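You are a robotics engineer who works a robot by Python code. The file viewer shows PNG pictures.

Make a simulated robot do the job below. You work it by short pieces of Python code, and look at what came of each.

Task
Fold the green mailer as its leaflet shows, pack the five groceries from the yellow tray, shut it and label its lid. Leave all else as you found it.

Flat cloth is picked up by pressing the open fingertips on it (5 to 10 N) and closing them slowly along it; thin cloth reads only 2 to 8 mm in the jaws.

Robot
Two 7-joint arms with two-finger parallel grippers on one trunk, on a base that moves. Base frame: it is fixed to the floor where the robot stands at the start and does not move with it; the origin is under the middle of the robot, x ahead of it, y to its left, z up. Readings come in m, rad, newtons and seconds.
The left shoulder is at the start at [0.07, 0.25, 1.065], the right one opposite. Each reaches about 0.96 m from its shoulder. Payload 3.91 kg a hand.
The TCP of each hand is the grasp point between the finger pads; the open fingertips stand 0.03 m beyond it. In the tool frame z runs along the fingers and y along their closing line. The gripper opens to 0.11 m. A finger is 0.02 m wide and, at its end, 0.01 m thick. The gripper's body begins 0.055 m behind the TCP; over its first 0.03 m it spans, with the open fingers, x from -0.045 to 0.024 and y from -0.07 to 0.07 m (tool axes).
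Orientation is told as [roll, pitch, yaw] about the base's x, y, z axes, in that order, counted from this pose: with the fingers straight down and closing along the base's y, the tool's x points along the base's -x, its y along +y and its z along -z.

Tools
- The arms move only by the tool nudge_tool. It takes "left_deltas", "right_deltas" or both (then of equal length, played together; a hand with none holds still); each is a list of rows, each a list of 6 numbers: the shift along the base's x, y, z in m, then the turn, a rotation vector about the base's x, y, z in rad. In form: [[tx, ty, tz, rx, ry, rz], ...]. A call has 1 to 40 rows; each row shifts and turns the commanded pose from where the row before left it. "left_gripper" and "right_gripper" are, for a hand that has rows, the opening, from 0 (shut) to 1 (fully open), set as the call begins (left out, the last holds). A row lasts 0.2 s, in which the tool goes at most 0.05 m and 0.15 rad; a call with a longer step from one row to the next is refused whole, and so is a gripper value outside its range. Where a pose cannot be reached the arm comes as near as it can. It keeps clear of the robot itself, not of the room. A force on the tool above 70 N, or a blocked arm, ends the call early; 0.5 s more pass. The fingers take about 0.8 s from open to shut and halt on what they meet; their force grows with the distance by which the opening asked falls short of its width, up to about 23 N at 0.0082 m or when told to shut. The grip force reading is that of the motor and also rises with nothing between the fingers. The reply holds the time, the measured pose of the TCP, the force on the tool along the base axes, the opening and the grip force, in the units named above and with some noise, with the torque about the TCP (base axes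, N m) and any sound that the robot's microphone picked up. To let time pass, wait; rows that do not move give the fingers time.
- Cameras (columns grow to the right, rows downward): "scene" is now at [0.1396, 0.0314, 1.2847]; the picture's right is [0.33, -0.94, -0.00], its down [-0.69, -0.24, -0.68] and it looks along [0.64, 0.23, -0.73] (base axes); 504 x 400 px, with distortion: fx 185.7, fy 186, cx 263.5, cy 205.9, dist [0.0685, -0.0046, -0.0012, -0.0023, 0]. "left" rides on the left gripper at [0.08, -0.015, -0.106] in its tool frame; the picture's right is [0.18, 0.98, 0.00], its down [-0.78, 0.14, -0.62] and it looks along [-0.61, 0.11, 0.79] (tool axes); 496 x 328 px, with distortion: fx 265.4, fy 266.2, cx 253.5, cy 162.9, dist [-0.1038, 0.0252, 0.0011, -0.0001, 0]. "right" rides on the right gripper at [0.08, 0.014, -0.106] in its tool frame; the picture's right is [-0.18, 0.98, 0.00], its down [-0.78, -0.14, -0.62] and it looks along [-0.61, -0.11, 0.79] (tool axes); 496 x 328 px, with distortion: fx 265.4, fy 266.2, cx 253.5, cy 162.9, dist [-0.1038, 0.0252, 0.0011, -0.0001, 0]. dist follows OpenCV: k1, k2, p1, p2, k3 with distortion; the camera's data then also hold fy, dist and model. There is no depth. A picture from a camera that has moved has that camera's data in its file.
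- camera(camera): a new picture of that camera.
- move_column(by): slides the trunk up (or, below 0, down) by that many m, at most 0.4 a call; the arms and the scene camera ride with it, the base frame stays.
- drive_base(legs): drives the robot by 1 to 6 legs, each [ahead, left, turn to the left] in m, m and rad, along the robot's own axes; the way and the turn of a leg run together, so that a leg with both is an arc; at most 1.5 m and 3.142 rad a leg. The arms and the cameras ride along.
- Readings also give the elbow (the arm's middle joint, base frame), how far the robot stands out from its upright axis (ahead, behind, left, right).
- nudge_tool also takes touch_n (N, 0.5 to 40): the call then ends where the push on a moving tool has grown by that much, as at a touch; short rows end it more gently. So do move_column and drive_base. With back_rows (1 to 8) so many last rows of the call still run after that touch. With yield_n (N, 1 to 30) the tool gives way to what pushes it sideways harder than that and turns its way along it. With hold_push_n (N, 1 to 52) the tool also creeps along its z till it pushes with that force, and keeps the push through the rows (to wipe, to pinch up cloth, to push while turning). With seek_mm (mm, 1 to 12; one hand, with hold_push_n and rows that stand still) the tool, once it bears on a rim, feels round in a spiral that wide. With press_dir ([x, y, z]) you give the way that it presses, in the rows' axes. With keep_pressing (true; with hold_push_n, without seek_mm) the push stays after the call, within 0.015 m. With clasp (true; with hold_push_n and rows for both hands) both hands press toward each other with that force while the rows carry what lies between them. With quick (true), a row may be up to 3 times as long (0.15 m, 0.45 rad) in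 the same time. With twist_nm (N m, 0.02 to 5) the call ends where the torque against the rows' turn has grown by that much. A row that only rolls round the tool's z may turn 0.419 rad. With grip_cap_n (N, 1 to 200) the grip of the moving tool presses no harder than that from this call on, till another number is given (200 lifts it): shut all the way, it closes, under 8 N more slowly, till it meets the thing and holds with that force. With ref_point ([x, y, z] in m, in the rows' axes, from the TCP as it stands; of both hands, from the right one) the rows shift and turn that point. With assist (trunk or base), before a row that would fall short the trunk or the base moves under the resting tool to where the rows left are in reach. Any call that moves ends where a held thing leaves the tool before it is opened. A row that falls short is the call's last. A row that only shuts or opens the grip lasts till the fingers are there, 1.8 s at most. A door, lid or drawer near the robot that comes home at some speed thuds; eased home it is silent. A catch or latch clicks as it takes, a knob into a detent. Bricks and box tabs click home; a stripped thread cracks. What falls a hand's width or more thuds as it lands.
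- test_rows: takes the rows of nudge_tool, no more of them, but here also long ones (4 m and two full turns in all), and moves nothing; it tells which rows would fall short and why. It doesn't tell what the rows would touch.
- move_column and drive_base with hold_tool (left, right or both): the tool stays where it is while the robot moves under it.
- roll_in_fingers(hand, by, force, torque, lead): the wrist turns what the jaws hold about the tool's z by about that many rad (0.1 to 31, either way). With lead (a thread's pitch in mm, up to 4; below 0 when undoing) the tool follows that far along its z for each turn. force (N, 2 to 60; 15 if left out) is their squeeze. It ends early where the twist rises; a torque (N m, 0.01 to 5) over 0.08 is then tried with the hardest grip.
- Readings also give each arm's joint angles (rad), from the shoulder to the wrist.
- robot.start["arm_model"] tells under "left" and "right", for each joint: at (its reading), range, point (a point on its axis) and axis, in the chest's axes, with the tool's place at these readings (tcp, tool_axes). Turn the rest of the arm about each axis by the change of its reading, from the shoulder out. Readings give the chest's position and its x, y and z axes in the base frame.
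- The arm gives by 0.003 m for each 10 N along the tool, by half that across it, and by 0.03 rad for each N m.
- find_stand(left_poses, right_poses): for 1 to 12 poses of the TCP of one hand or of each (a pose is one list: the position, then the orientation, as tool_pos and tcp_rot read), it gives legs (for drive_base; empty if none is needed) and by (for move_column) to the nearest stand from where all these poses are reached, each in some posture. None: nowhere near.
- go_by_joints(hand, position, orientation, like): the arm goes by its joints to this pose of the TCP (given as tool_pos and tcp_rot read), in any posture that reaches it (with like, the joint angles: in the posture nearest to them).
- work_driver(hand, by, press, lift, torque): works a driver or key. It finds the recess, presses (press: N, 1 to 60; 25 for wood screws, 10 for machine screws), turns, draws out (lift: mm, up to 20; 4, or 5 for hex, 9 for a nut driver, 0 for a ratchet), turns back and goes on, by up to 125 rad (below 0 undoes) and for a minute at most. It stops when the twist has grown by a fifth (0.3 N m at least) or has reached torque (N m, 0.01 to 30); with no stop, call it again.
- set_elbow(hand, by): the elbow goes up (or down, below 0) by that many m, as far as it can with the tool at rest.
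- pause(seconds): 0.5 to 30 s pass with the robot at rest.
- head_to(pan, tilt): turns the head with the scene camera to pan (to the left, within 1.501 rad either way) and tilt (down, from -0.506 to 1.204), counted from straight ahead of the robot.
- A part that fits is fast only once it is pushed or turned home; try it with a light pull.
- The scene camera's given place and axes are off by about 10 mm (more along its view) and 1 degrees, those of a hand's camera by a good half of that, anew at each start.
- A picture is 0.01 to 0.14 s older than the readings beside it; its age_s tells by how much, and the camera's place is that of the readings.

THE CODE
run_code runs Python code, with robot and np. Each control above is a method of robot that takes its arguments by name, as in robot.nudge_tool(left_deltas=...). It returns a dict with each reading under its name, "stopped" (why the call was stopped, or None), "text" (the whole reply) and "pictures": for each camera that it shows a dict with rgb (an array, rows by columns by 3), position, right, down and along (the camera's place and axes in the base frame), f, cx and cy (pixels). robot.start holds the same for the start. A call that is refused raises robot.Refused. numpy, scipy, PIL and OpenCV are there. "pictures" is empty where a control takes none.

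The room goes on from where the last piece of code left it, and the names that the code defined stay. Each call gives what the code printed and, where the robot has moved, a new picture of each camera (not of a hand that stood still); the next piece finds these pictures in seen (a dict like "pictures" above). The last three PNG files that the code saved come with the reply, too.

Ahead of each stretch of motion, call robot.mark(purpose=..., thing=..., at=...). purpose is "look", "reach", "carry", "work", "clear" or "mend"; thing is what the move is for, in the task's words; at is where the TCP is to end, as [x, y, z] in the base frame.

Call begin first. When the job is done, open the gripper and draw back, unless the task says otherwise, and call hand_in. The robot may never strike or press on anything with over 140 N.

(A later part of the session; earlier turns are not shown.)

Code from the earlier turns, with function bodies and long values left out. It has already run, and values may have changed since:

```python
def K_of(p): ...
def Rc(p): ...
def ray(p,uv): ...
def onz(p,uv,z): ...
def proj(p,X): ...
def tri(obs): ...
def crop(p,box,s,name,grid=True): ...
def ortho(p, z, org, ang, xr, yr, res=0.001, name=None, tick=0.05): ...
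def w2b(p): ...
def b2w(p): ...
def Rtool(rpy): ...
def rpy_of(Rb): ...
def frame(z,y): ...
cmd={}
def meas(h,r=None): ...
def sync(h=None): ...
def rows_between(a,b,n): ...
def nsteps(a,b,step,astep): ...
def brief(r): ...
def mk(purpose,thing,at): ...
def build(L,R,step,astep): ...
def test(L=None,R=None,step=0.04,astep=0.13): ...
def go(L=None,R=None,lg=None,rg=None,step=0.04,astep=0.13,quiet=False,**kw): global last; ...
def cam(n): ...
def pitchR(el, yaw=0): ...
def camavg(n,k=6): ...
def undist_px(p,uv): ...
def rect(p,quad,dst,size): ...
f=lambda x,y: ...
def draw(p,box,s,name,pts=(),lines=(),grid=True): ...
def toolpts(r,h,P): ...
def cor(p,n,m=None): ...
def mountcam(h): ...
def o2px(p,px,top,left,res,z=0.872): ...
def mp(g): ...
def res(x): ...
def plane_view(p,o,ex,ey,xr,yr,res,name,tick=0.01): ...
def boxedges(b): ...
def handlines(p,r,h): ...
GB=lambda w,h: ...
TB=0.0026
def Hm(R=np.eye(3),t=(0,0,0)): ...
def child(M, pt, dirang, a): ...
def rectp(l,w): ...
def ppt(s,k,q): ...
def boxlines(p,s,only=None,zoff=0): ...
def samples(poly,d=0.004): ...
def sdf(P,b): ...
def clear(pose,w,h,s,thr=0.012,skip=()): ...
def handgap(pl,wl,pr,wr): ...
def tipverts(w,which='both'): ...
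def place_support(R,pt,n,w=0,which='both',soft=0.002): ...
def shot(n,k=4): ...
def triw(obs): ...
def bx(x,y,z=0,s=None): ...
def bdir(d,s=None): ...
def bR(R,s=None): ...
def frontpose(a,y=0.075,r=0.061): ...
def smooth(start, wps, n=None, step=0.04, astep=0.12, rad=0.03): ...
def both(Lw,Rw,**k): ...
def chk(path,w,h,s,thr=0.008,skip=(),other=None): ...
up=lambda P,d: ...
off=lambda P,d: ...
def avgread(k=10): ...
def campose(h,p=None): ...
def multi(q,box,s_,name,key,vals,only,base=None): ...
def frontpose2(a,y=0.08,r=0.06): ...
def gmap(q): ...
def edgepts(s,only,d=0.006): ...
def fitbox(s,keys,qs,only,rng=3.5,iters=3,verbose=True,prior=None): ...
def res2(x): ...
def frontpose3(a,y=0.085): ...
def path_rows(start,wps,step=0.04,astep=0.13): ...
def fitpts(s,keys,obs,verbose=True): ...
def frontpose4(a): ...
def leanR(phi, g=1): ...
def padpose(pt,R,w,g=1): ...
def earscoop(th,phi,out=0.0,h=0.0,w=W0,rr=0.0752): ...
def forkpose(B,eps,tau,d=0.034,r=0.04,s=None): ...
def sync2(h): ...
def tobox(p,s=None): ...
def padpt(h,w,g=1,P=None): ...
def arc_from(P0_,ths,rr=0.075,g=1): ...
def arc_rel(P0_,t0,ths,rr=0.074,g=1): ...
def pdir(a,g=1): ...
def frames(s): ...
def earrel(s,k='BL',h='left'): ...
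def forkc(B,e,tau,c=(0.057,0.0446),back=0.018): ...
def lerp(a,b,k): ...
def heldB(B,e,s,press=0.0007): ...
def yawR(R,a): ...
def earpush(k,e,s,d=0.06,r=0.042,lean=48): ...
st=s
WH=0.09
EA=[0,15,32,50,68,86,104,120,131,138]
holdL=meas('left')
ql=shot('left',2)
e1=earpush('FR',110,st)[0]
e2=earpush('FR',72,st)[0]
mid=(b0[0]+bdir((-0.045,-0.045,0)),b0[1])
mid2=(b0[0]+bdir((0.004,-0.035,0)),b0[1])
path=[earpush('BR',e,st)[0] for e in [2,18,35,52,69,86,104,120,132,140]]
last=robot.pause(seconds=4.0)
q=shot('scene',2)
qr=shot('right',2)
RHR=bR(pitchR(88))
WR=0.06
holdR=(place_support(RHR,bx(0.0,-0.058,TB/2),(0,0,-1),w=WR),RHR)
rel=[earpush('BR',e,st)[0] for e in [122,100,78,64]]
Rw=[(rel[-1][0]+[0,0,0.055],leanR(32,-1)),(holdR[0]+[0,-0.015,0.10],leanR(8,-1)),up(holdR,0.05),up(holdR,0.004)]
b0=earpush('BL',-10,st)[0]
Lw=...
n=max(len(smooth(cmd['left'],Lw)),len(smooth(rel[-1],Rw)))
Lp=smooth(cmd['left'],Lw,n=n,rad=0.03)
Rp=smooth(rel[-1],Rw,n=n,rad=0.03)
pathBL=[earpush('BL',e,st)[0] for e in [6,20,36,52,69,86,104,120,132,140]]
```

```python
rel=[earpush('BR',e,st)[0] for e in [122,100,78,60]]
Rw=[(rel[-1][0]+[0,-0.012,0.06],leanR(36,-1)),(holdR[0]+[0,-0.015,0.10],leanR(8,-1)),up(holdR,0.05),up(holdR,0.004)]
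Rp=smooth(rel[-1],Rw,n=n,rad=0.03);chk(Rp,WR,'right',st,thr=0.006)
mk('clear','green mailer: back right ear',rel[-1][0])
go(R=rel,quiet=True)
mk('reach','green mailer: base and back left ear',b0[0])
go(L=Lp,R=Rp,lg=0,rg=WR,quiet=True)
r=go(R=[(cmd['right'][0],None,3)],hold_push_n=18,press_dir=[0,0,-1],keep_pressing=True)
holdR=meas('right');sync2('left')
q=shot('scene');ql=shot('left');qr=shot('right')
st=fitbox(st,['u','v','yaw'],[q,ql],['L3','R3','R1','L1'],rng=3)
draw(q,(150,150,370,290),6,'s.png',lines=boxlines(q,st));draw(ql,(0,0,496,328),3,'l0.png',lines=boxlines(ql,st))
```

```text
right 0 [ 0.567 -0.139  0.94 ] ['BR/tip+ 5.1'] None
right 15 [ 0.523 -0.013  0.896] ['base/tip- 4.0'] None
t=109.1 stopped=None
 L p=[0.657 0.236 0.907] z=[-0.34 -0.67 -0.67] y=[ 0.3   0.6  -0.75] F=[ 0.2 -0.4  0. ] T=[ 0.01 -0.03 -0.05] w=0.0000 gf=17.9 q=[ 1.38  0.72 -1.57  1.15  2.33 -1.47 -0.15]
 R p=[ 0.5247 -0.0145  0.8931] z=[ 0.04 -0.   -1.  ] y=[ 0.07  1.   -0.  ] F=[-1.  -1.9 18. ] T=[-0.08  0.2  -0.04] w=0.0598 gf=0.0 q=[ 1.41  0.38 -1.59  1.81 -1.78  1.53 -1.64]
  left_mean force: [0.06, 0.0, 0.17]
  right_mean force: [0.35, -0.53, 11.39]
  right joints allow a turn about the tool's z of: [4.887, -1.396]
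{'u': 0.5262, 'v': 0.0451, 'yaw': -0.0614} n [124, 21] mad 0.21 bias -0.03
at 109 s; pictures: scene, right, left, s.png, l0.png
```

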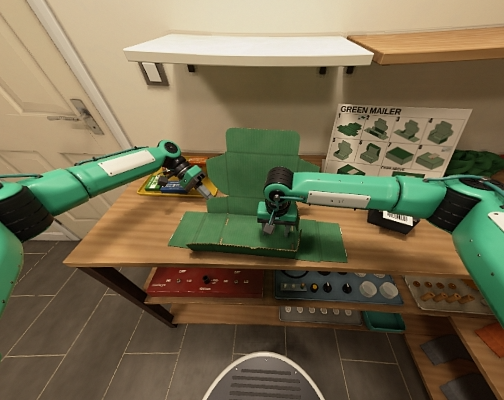

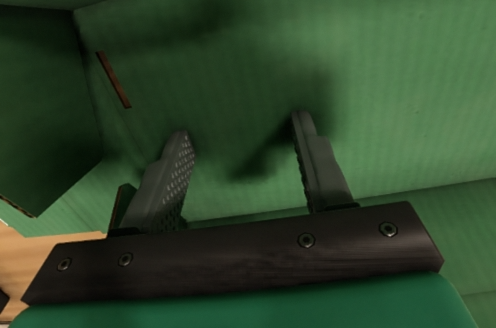

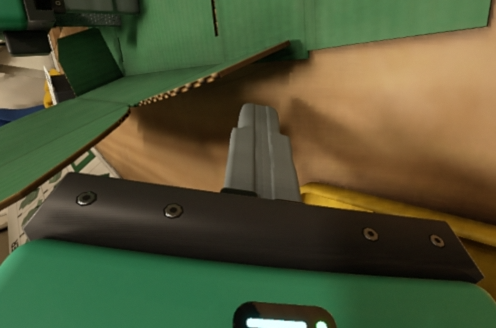

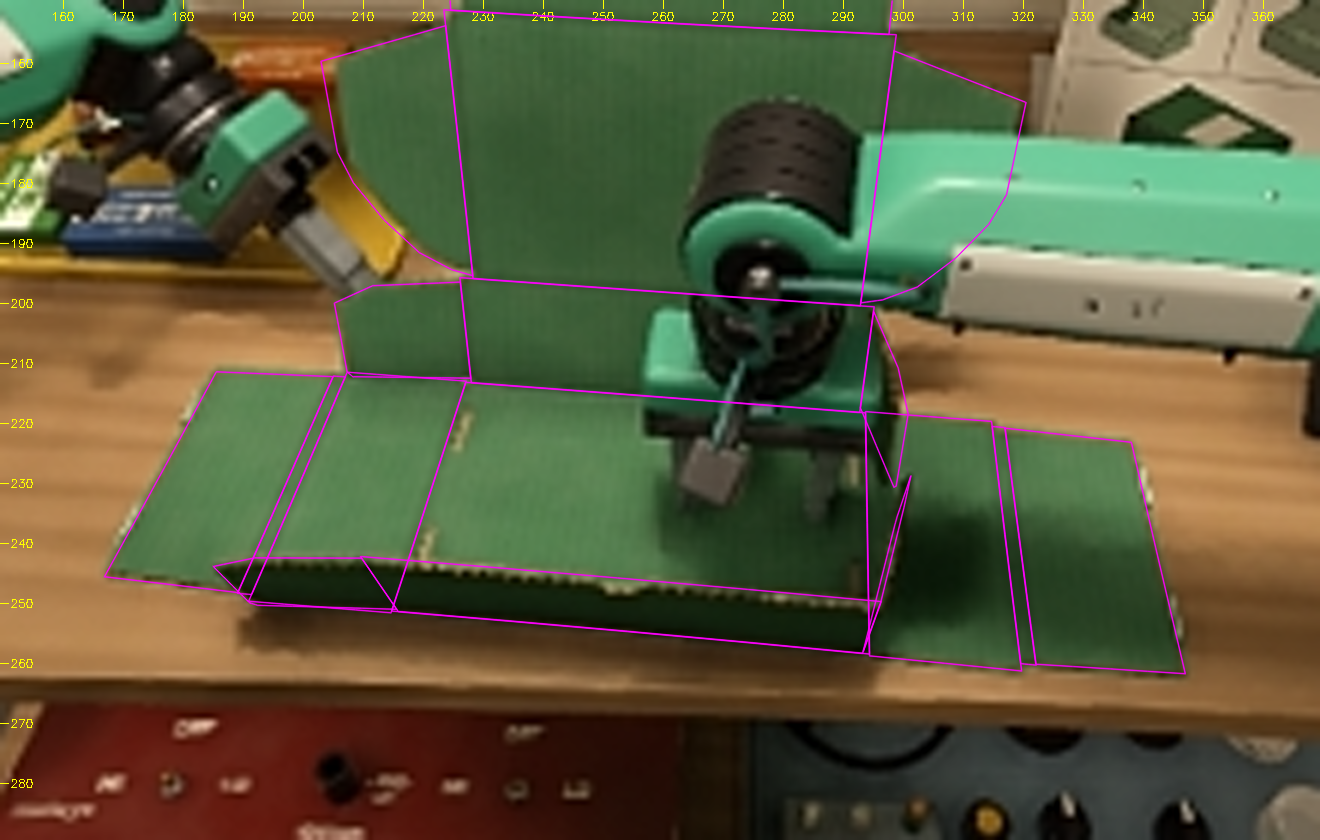

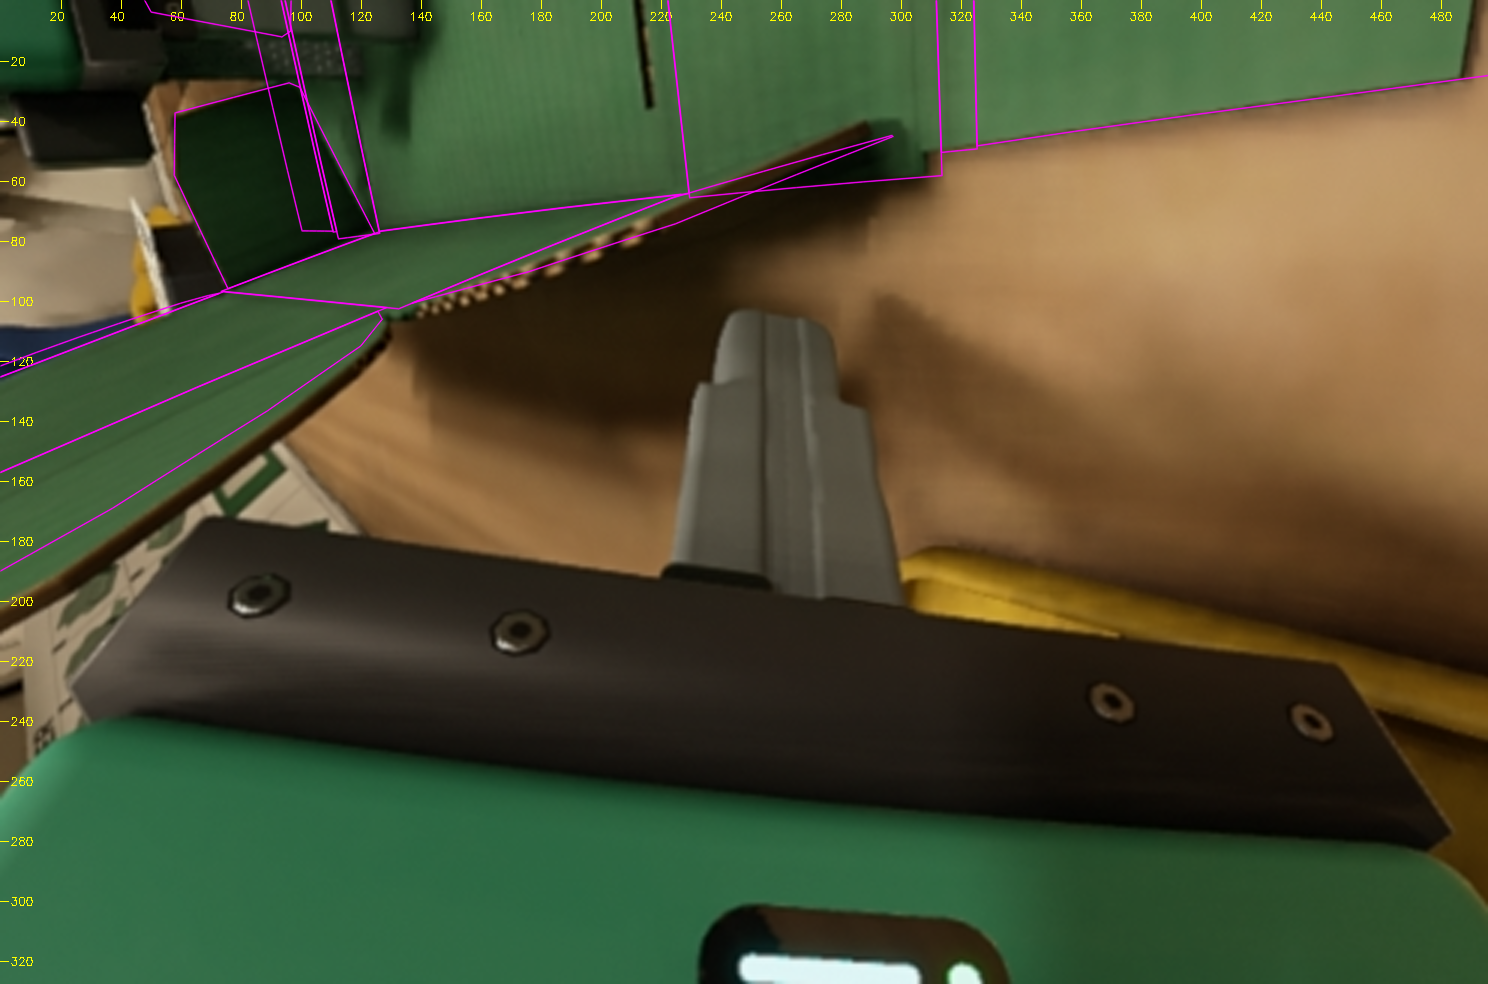

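```python
pathBL=[earpush('BL',e,st)[0] for e in [4,20,36,52,69,86,104,120,132,140]]
mk('work','green mailer: fold the back left ear in',pathBL[-1][0])
r=go(L=pathBL,quiet=True);last=robot.pause(seconds=4.0);brief(last)
st['BL']=139;ql=shot('left',2);draw(ql,(0,0,496,328),2.5,'l0.png',lines=boxlines(ql,st));st['BL']=77
e1=earpush('BL',110,st)[0];e2=earpush('BL',72,st)[0];b0=earpush('FL',-16,st)[0]
mid=(b0[0]+bdir((0.045,0.045,0)),b0[1]);mid2=(b0[0]+bdir((-0.004,0.035,0)),b0[1])
Lp=smooth(cmd['left'],[e1[:2],e2[:2],mid,mid2,b0[:2]],step=0.035,rad=0.025)
chk(Lp[3:],0,'left',st,thr=0.008)
path=[earpush('FL',e,st)[0] for e in [0,17,35,52,69,86,104,120,132,141]]
t=test(L=Lp+path)
if 'every row' in t['text']:
    mk('reach','green mailer: front left ear',b0[0])
    go(L=Lp,quiet=True)
    mk('work','green mailer: fold the front left ear in',path[-1][0])
    r=go(L=path,quiet=True);last=robot.pause(seconds=4.0);brief(last)
    st['FL']=139
    q=shot('scene',2);ql=shot('left',2)
    draw(q,(150,150,370,290),6,'s.png',lines=boxlines(q,st));draw(ql,(0,0,496,328),2.5,'l1.png',lines=boxlines(ql,st))
```

```text
t=116.0 stopped=None
 L p=[0.5723 0.1433 0.9262] z=[-0.04 -0.74 -0.67] y=[ 0.04  0.67 -0.74] F=[0.2 0.5 0.2] T=[-0.01  0.01  0.01] w=0.0000 gf=18.0 q=[ 1.41  0.9  -1.64  1.76  2.15 -0.87  0.49]
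 R p=[ 0.5247 -0.0144  0.8931] z=[ 0.04 -0.   -1.  ] y=[0.07 1.   0.  ] F=[-0.9 -3.3 18.3] T=[-0.02  0.2   0.01] w=0.0598 gf=0.1 q=[ 1.41  0.37 -1.58  1.8  -1.77  1.53 -1.64]
  left_mean force: [-0.29, 0.34, 0.41]
  right_mean force: [0.06, -3.59, 18.02]
20 rows: every row is in reach
t=124.8 stopped=None
 L p=[0.4957 0.147  0.9254] z=[-0.04 -0.74 -0.67] y=[ 0.04  0.67 -0.74] F=[0.9 0.7 0.1] T=[-0.02  0.04 -0.02] w=0.0000 gf=17.8 q=[ 1.38  1.04 -1.65  2.02  2.04 -0.78  0.61]
 R p=[ 0.5247 -0.0143  0.8931] z=[ 0.03 -0.   -1.  ] y=[ 0.07  1.   -0.  ] F=[-1.2 -4.4 18.3] T=[-0.06  0.22  0.04] w=0.0598 gf=0.2 q=[ 1.4   0.37 -1.59  1.8  -1.78  1.53 -1.64]
  left_mean force: [-0.16, 0.48, 0.26]
  right_mean force: [0.1, -3.46, 18.11]
at 125 s; pictures: scene, left, l0.png, s.png, l1.png
```

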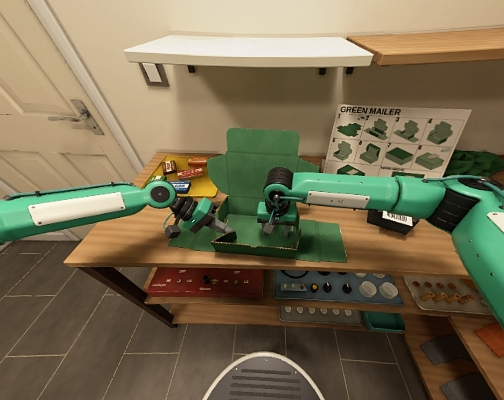

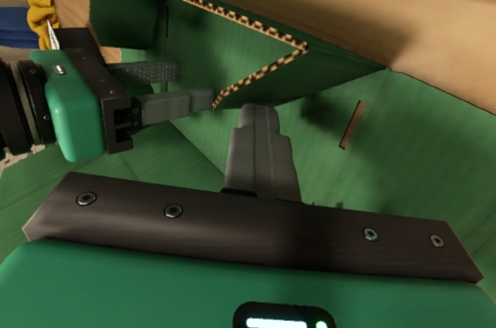

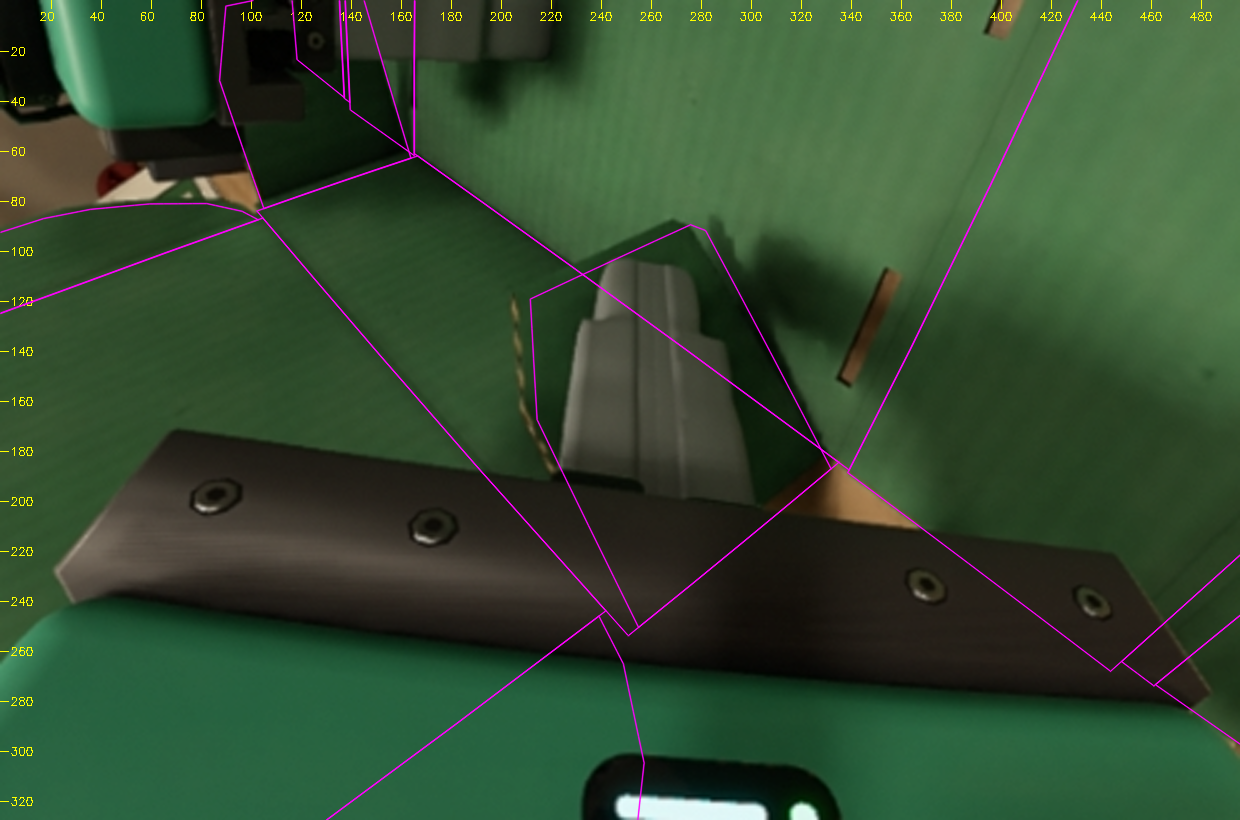

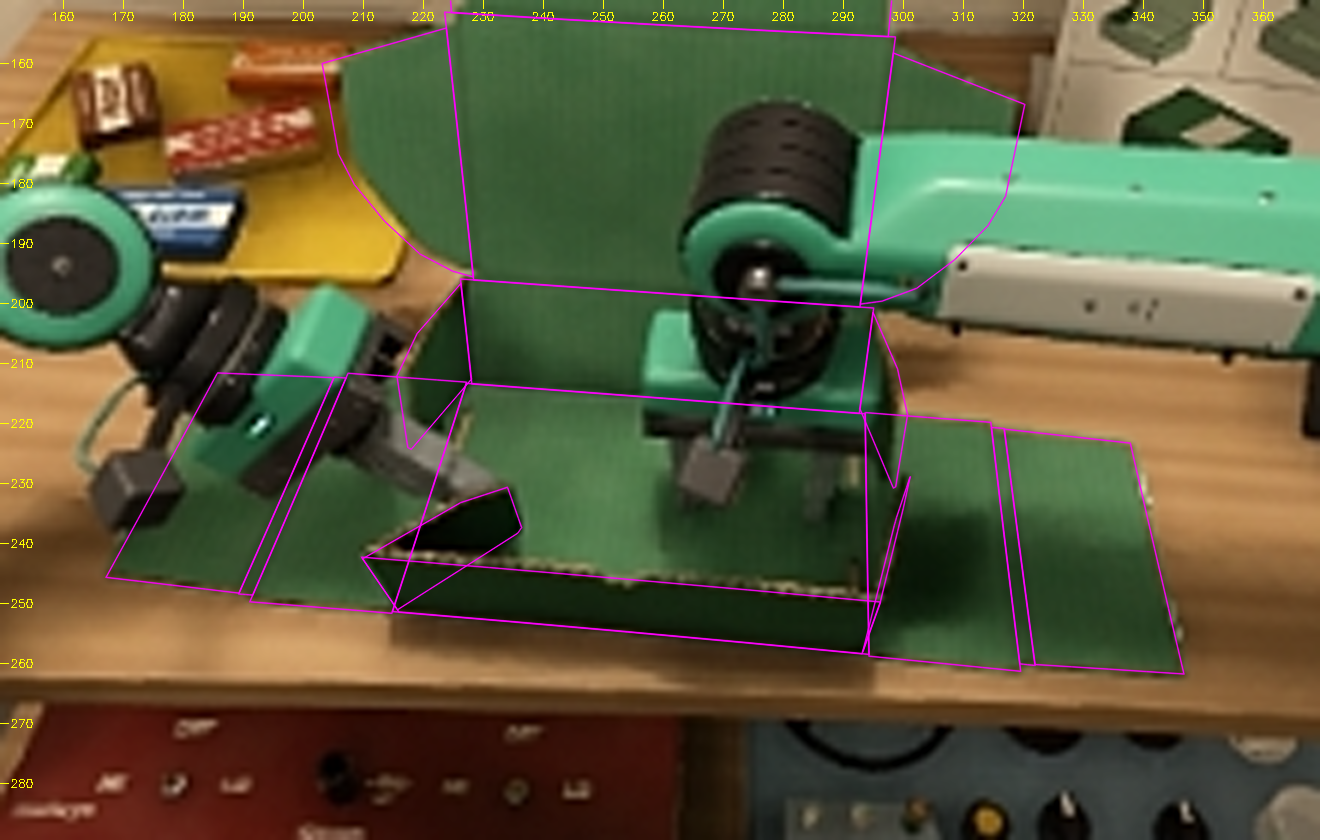

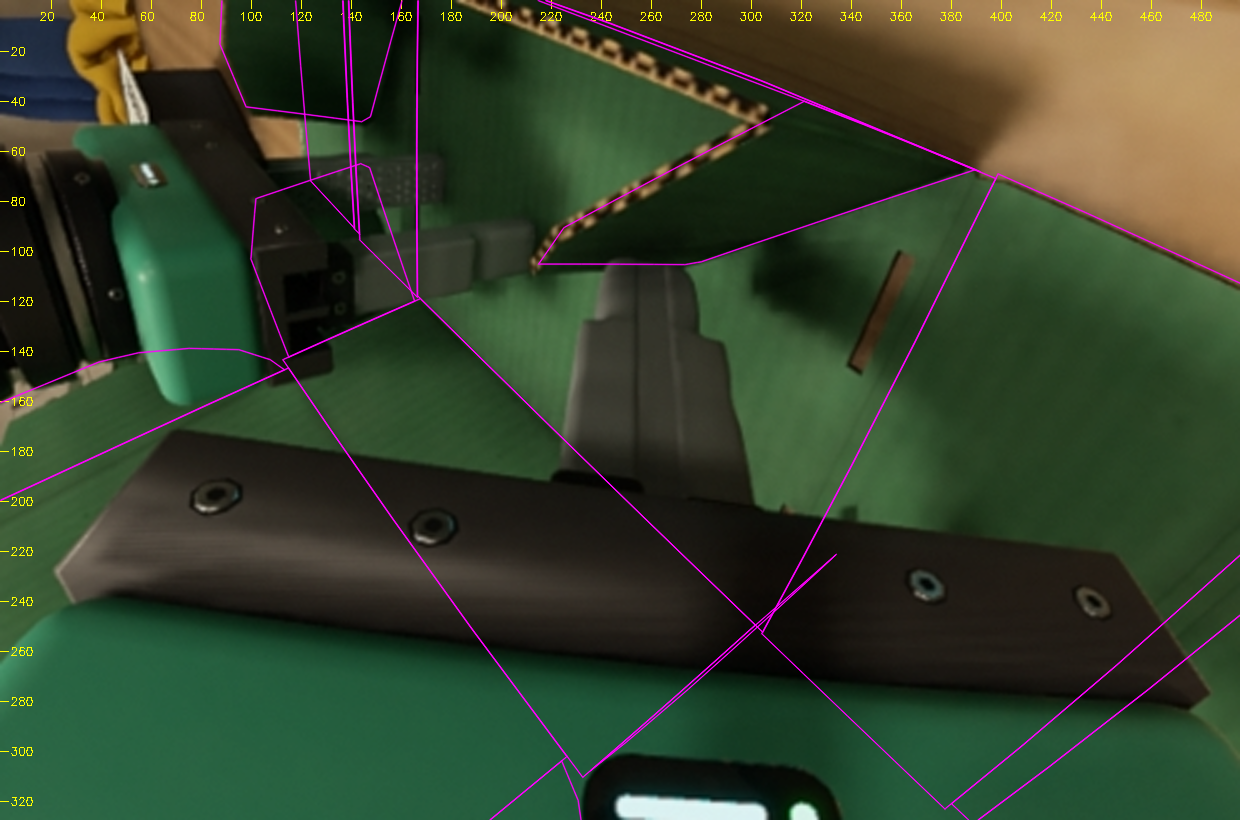

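```python
import inspect
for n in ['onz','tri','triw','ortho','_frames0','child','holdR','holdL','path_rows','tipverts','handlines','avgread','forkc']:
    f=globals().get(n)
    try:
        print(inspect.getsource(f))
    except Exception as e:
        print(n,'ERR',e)
qs=shot('scene');ql=shot('left');qr=shot('right')
crop(qs,(120,100,480,400),3,'a.png');crop(ql,(0,0,496,328),2,'b.png');crop(qr,(0,0,496,328),2,'c.png')
```

```text
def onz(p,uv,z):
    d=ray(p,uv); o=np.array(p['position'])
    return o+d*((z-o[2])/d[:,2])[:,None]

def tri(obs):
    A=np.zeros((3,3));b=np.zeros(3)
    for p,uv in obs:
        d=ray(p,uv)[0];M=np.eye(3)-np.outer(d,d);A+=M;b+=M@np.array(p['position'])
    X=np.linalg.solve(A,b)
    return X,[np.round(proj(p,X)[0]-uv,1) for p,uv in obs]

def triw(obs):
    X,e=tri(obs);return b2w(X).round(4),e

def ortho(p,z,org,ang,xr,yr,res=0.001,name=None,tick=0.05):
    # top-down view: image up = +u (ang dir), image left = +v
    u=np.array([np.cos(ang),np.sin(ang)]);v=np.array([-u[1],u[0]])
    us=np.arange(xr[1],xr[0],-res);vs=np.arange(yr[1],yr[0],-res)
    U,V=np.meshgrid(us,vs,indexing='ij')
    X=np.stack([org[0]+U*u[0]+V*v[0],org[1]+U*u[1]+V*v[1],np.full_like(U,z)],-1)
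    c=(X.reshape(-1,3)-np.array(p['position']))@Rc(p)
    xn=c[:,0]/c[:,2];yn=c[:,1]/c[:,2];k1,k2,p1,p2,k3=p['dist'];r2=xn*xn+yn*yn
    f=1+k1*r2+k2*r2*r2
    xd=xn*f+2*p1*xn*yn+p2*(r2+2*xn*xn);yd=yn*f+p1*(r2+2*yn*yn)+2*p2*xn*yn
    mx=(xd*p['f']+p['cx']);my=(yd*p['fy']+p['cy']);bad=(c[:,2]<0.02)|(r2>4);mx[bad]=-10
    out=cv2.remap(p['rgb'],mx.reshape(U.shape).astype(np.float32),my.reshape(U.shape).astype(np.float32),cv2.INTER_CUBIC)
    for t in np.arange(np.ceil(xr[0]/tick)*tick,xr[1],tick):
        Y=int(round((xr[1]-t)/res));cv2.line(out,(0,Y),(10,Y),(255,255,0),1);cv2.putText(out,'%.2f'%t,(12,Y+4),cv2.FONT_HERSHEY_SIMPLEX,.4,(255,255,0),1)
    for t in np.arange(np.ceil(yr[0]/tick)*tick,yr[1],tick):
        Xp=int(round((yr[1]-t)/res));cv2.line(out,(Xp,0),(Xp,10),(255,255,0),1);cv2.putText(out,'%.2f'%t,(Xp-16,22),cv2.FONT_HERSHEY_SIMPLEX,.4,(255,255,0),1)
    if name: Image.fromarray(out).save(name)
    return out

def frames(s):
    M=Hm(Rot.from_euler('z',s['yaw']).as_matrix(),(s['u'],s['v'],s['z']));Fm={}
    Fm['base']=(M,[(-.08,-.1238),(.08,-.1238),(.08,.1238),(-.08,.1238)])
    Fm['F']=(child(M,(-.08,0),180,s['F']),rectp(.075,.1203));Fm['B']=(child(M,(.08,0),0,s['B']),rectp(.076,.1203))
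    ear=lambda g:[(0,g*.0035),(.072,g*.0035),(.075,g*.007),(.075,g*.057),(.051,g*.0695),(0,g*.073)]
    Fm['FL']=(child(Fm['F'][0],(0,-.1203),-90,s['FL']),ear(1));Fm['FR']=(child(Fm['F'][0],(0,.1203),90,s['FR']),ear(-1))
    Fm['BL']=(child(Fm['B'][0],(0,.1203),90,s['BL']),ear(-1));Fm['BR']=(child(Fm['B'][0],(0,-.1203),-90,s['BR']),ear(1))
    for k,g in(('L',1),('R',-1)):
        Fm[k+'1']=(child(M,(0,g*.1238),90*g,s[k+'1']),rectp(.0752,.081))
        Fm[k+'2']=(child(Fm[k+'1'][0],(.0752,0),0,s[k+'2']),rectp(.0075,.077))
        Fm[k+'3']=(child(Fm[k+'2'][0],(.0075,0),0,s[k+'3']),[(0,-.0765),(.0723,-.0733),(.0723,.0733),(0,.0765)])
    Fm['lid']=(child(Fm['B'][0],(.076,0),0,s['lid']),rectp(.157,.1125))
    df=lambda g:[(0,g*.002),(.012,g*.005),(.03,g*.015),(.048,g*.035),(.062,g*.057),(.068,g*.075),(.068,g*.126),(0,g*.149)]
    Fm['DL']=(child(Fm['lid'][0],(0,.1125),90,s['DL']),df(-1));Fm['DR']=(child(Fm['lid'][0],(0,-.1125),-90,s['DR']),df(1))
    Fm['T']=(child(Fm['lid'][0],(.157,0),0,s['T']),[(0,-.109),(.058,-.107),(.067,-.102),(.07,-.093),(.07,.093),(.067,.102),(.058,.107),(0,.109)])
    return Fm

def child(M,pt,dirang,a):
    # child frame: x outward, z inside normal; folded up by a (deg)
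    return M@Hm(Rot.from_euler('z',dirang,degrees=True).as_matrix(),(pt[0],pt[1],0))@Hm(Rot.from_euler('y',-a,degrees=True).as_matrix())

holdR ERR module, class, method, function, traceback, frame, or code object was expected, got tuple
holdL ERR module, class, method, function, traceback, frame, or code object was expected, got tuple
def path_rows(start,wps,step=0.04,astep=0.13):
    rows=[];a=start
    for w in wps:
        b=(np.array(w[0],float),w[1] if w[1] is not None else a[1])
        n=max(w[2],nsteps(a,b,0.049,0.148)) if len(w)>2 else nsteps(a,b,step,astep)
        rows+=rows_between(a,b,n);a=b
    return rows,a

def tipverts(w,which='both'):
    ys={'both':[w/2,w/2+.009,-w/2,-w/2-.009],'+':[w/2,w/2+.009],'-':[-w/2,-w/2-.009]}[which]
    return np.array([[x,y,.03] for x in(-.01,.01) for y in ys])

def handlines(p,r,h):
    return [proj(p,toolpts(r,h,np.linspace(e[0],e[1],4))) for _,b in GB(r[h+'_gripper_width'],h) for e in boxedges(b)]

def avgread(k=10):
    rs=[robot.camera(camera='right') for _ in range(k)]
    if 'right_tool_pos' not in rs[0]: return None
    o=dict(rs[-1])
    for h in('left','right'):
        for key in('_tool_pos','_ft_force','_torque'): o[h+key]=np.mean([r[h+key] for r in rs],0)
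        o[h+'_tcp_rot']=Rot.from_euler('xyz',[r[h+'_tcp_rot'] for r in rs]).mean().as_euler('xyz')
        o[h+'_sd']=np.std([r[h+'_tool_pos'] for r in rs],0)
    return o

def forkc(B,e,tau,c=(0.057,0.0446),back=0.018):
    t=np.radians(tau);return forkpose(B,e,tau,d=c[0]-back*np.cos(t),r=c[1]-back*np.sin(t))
at 125 s; pictures: a.png, b.png, c.png
```

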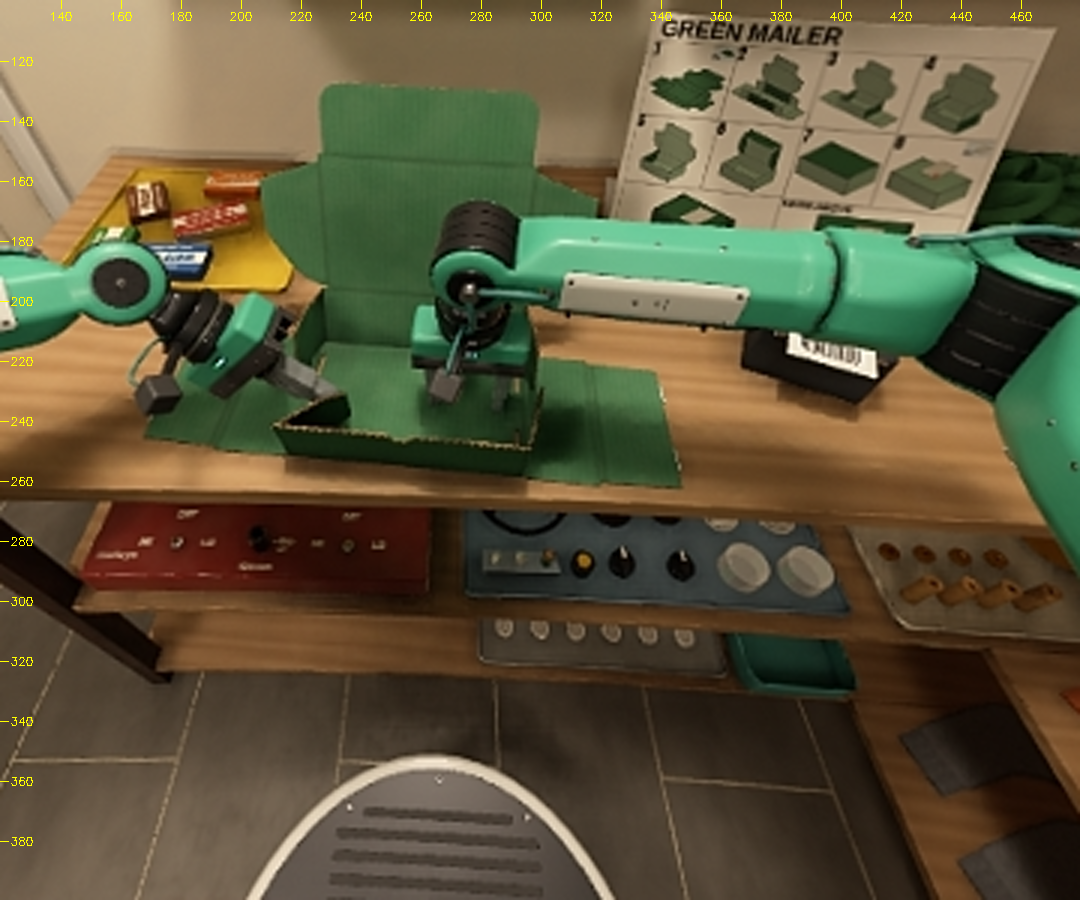

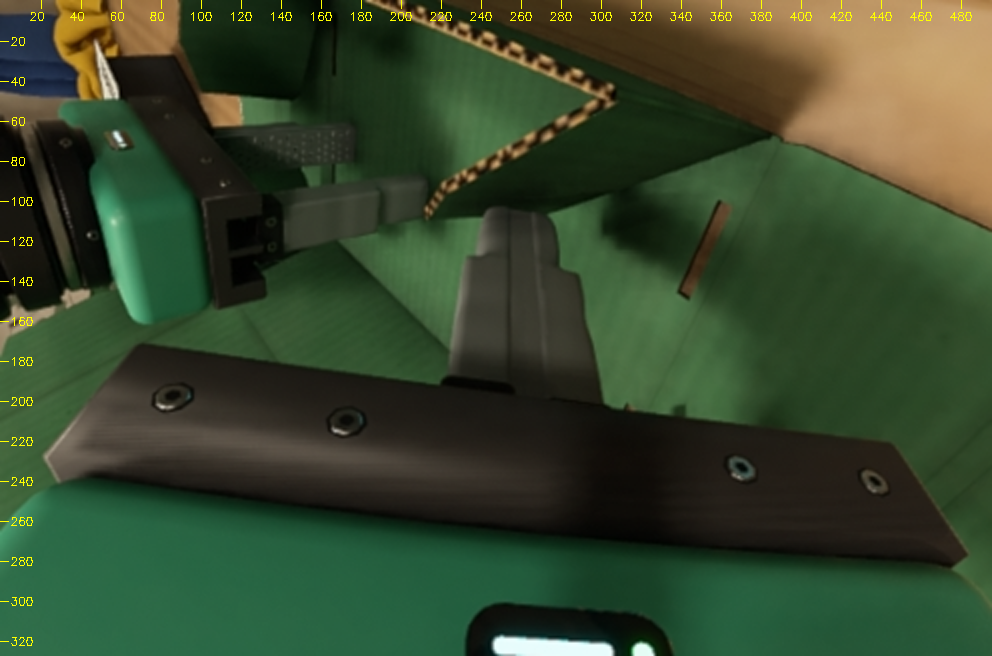

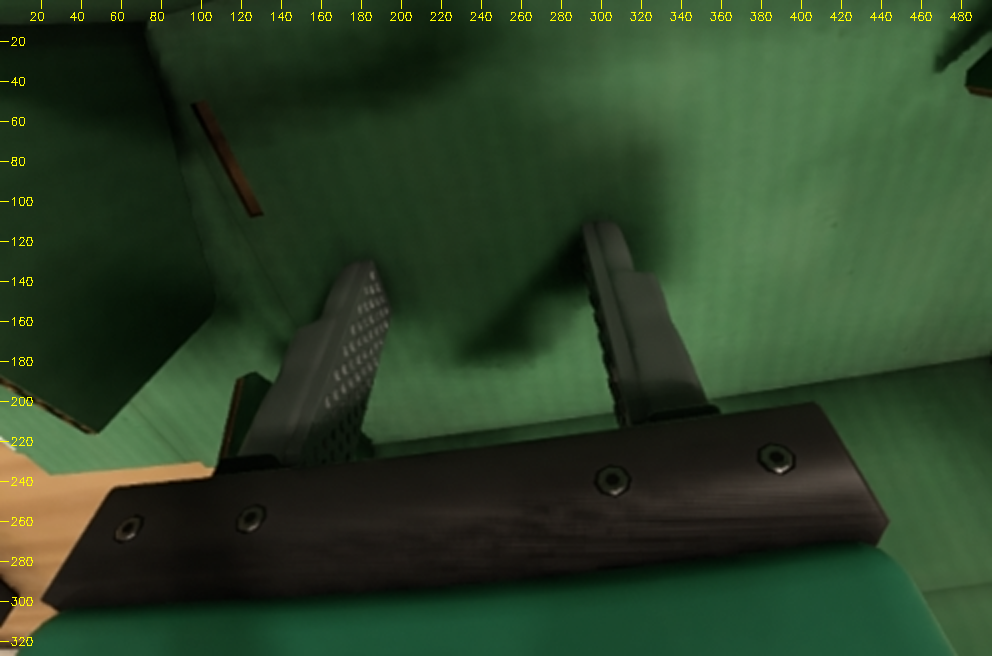

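```python
W1=0.05
def sidest(g,al,tot,s=None):
    s=dict(s or st);k='L' if g>0 else 'R';s[k+'1']=al;s[k+'2']=s[k+'3']=(tot-al)/2;return s
def sidept(g,al,tot,sl,s=None):
    return ppt(sidest(g,al,tot,s),('L' if g>0 else 'R')+'3',(sl,0,-TB/2))
sR=dict(st);sR['FL']=77
rel=[earpush('FL',110,st)[0],earpush('FL',72,st)[0]]
pre=padpose(bx(0,0.2788+0.004,0.028),leanR(4.4),W1)
rel.append((rel[-1][0]+bdir((0.008,0.018,0.004)),rel[-1][1]))
p1=smooth(cmd['left'],rel,step=0.025)
print([ (tobox(p[0]).round(3)) for p in p1])
chk(p1[-2:],0,'left',sR)
p2=smooth(p1[-1],[pre],step=0.035)
print([ (tobox(p[0]).round(3)) for p in p2])
chk(p2,W1,'left',sR)
test(L=p1+p2)
for al,tot in [(0,0),(0,47),(0,90),(20,108),(45,135),(65,160),(80,175),(88,205),(90,225),(90,250),(90,270)]:
    print(al,tot,tobox(sidept(1,al,tot,0.04)).round(4),tobox(sidept(1,al,tot,0.0723)).round(4),tobox(ppt(sidest(1,al,tot),'L1',(0.0752,0,-TB/2))).round(4))
```

```text
[array([-0.029,  0.122,  0.066]), array([-0.031,  0.143,  0.066]), array([-0.041,  0.164,  0.066]), array([-0.035,  0.186,  0.07 ])]
left 0 [0.496 0.212 0.926] ['FL/tip- 1.7'] None
[array([-0.03 ,  0.196,  0.068]), array([-0.025,  0.207,  0.067]), array([-0.02 ,  0.218,  0.066]), array([-0.015,  0.228,  0.064]), array([-0.01 ,  0.239,  0.063]), array([-0.005,  0.25 ,  0.061]), array([-0.  ,  0.26,  0.06])]
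11 rows: every row is in reach
0 0 [-0.      0.2465 -0.0013] [-0.      0.2788 -0.0013] [-0.      0.199  -0.0013]
0 47 [0.     0.2341 0.0314] [-0.      0.2561  0.055 ] [-0.      0.199  -0.0013]
0 90 [-0.      0.2056  0.0453] [-0.      0.2056  0.0776] [-0.      0.199  -0.0013]
20 108 [-0.      0.1866  0.0709] [-0.      0.1766  0.1016] [0.     0.1949 0.0245]
45 135 [0.     0.1496 0.0899] [-0.      0.1268  0.1127] [-0.      0.1779  0.0523]
65 160 [0.     0.1156 0.09  ] [0.     0.0852 0.101 ] [-0.      0.1568  0.0676]
80 175 [-0.      0.0926  0.0848] [-0.      0.0604  0.0876] [-0.      0.1381  0.0738]
88 205 [0.     0.0834 0.0636] [0.     0.0541 0.0499] [-0.      0.1277  0.0751]
90 225 [0.     0.0877 0.0507] [0.     0.0648 0.0279] [-0.      0.1251  0.0752]
90 250 [0.     0.1015 0.0394] [-0.      0.0905  0.009 ] [-0.      0.1251  0.0752]
90 270 [0.     0.115  0.0352] [0.     0.115  0.0029] [-0.      0.1251  0.0752]
at 125 s; pictures: scene
```

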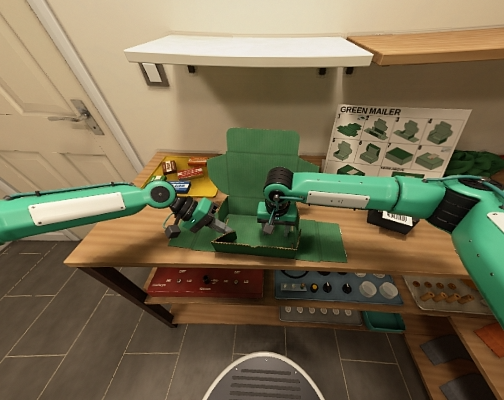

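```python
mk('clear','green mailer: front left ear',p1[-1][0])
go(L=p1,quiet=True)
st['FL']=77
mk('reach','green mailer: left side wall',pre[0])
go(L=p2,lg=W1)
qs=shot('scene');ql=shot('left');qr=shot('right')
draw(qs,(140,170,360,280),5,'a.png',lines=boxlines(qs,st));draw(ql,(0,0,496,328),2,'b.png',lines=boxlines(ql,st))
```

```text
t=128.0 stopped=None
 L p=[0.544  0.3044 0.9209] z=[ 0.   -0.07 -1.  ] y=[ 0.06  1.   -0.07] F=[-0.1 -1.2 -0.5] T=[ 0.01 -0.   -0.01] w=0.0501 gf=0.0 q=[ 1.62  1.04 -1.77  1.91  1.59 -1.36  0.8 ]
 R p=[ 0.5247 -0.0143  0.8931] z=[ 0.03 -0.   -1.  ] y=[ 0.07  1.   -0.  ] F=[-0.6 -3.9 18.2] T=[-0.08  0.17  0.01] w=0.0598 gf=0.0 q=[ 1.41  0.37 -1.59  1.8  -1.77  1.53 -1.64]
  left joints allow a turn about the tool's z of: [3.665, -2.094]
at 128 s; pictures: scene, left, a.png, b.png
```

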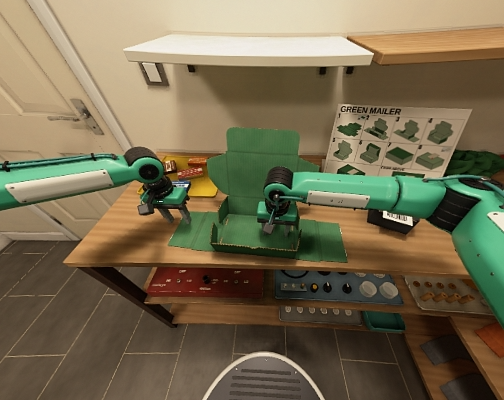

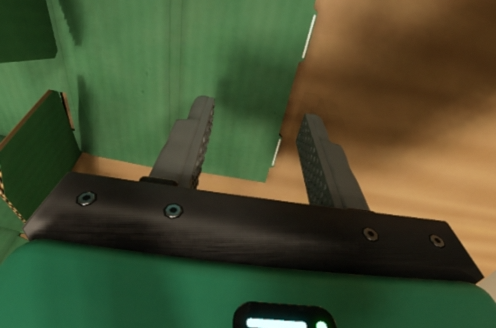

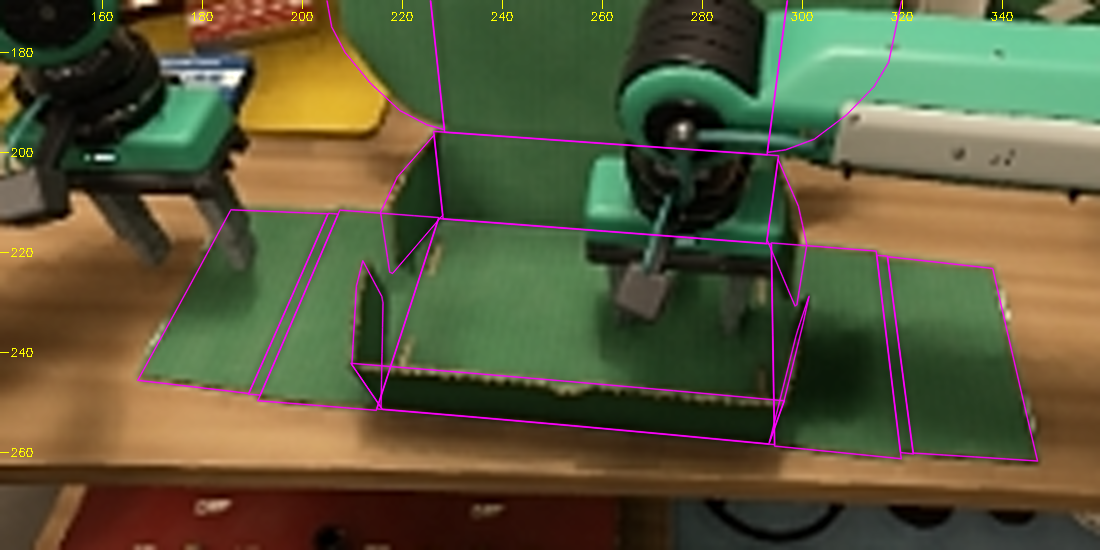

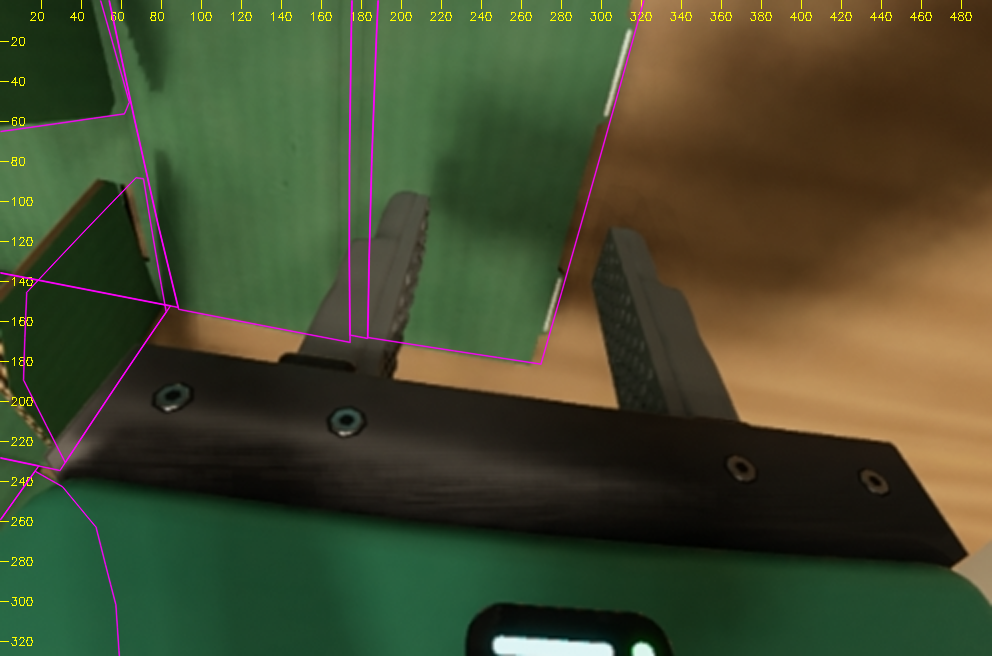

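```python
plane_view(ql,w2b(bx(0,0,0.0013)),w2b(bdir((0,-1,0))),w2b(bdir((1,0,0))),(-0.30,-0.10),(-0.10,0.09),0.0002,'a.png')
s1=fitbox(st,['u','v','yaw'],[qs,ql],['L1','L3','R1','R3'])
s2=fitbox(st,['u','v','yaw'],[ql],['L1','L3'])
s3=fitbox(st,['u','v','yaw'],[qs],['L1','L3','R1','R3'])
print(tobox(padpt('left',W1,1,campose('left'))),tobox(padpt('left',W1,1)))
```

```text
{'u': 0.5266, 'v': 0.0432, 'yaw': -0.0646} n [123, 39] mad 0.21 bias -0.19
{'u': 0.5242, 'v': 0.0422, 'yaw': -0.0738} n [40] mad 0.16 bias -0.0
{'u': 0.5273, 'v': 0.0454, 'yaw': -0.0658} n [123] mad 0.1 bias -0.03
[0.0034 0.2822 0.029 ] [-0.      0.2828  0.028 ]
at 128 s; pictures: a.png
```

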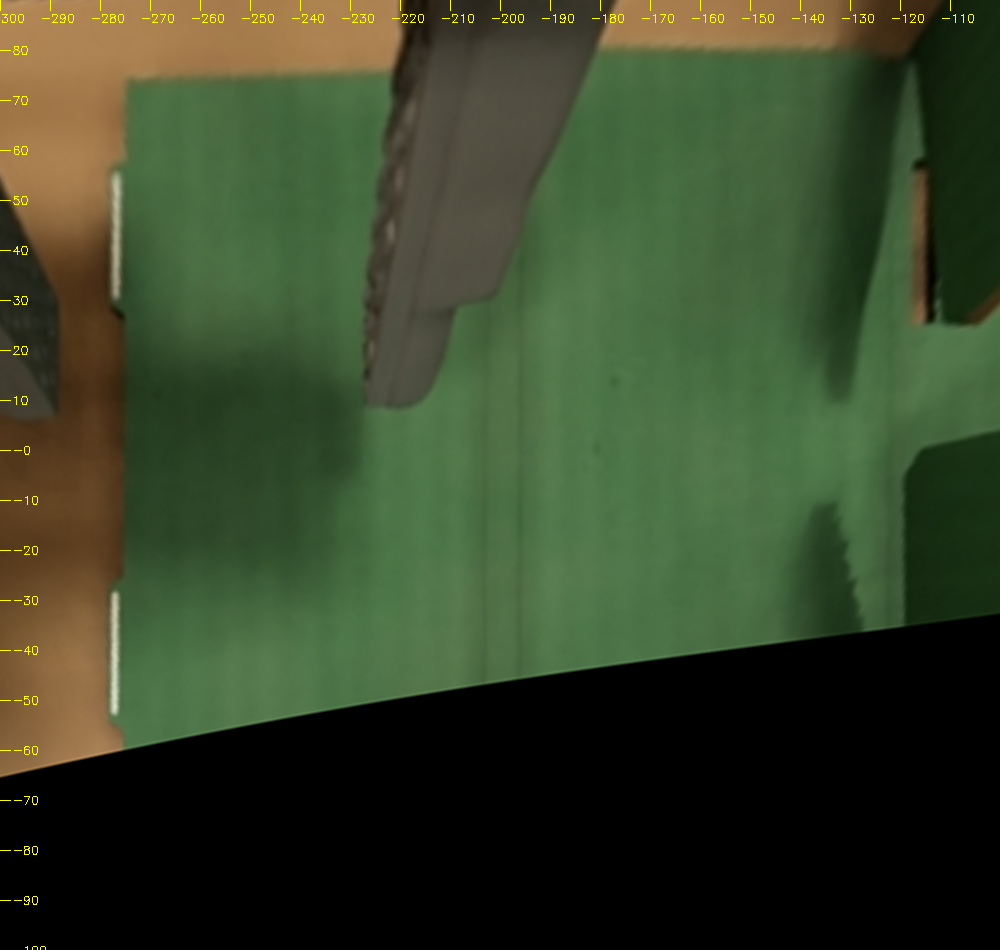

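```python
st.update({k:s1[k] for k in('u','v','yaw')})
Pd=padpose(bx(0,0.2800,0.006),leanR(4.4),W1)
Pe=padpose(bx(0,0.2800,-0.004),leanR(4.4),W1)
mk('reach','green mailer: left side wall',Pe[0])
go(L=[Pd[:2]+(2,),Pe[:2]+(4,)],touch_n=1.5)
print(tobox(padpt('left',W1,1,campose('left'))),tobox(padpt('left',W1,1)))
ql=shot('left');crop(ql,(180,30,400,220),4,'a.png')
```

```text
t=130.2 stopped=stopped in row 6 (left hand): the force on the tool changed by as much as was asked; the commanded pose now lies on the row's line, as far along as the tool got
 L p=[0.5456 0.2998 0.8933] z=[ 0.   -0.07 -1.  ] y=[ 0.06  1.   -0.07] F=[-0.2 -0.5  0.9] T=[0.03 0.02 0.  ] w=0.0500 gf=0.0 q=[ 1.57  1.02 -1.78  1.9   1.55 -1.31  0.81]
 R p=[ 0.5247 -0.0143  0.8931] z=[ 0.03 -0.   -1.  ] y=[ 0.07  1.   -0.  ] F=[-1.  -2.8 16.9] T=[-0.07  0.2   0.  ] w=0.0598 gf=0.0 q=[ 1.41  0.37 -1.59  1.8  -1.77  1.53 -1.64]
  left joints allow a turn about the tool's z of: [3.665, -2.094]
  stopped in row 6 (left hand): the force on the tool changed by as much as was asked; the commanded pose now lies on the row's line, as far along as the tool got
[0.0041 0.28   0.0013] [0.0026 0.28   0.0013]
at 130 s; pictures: scene, left, a.png
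```

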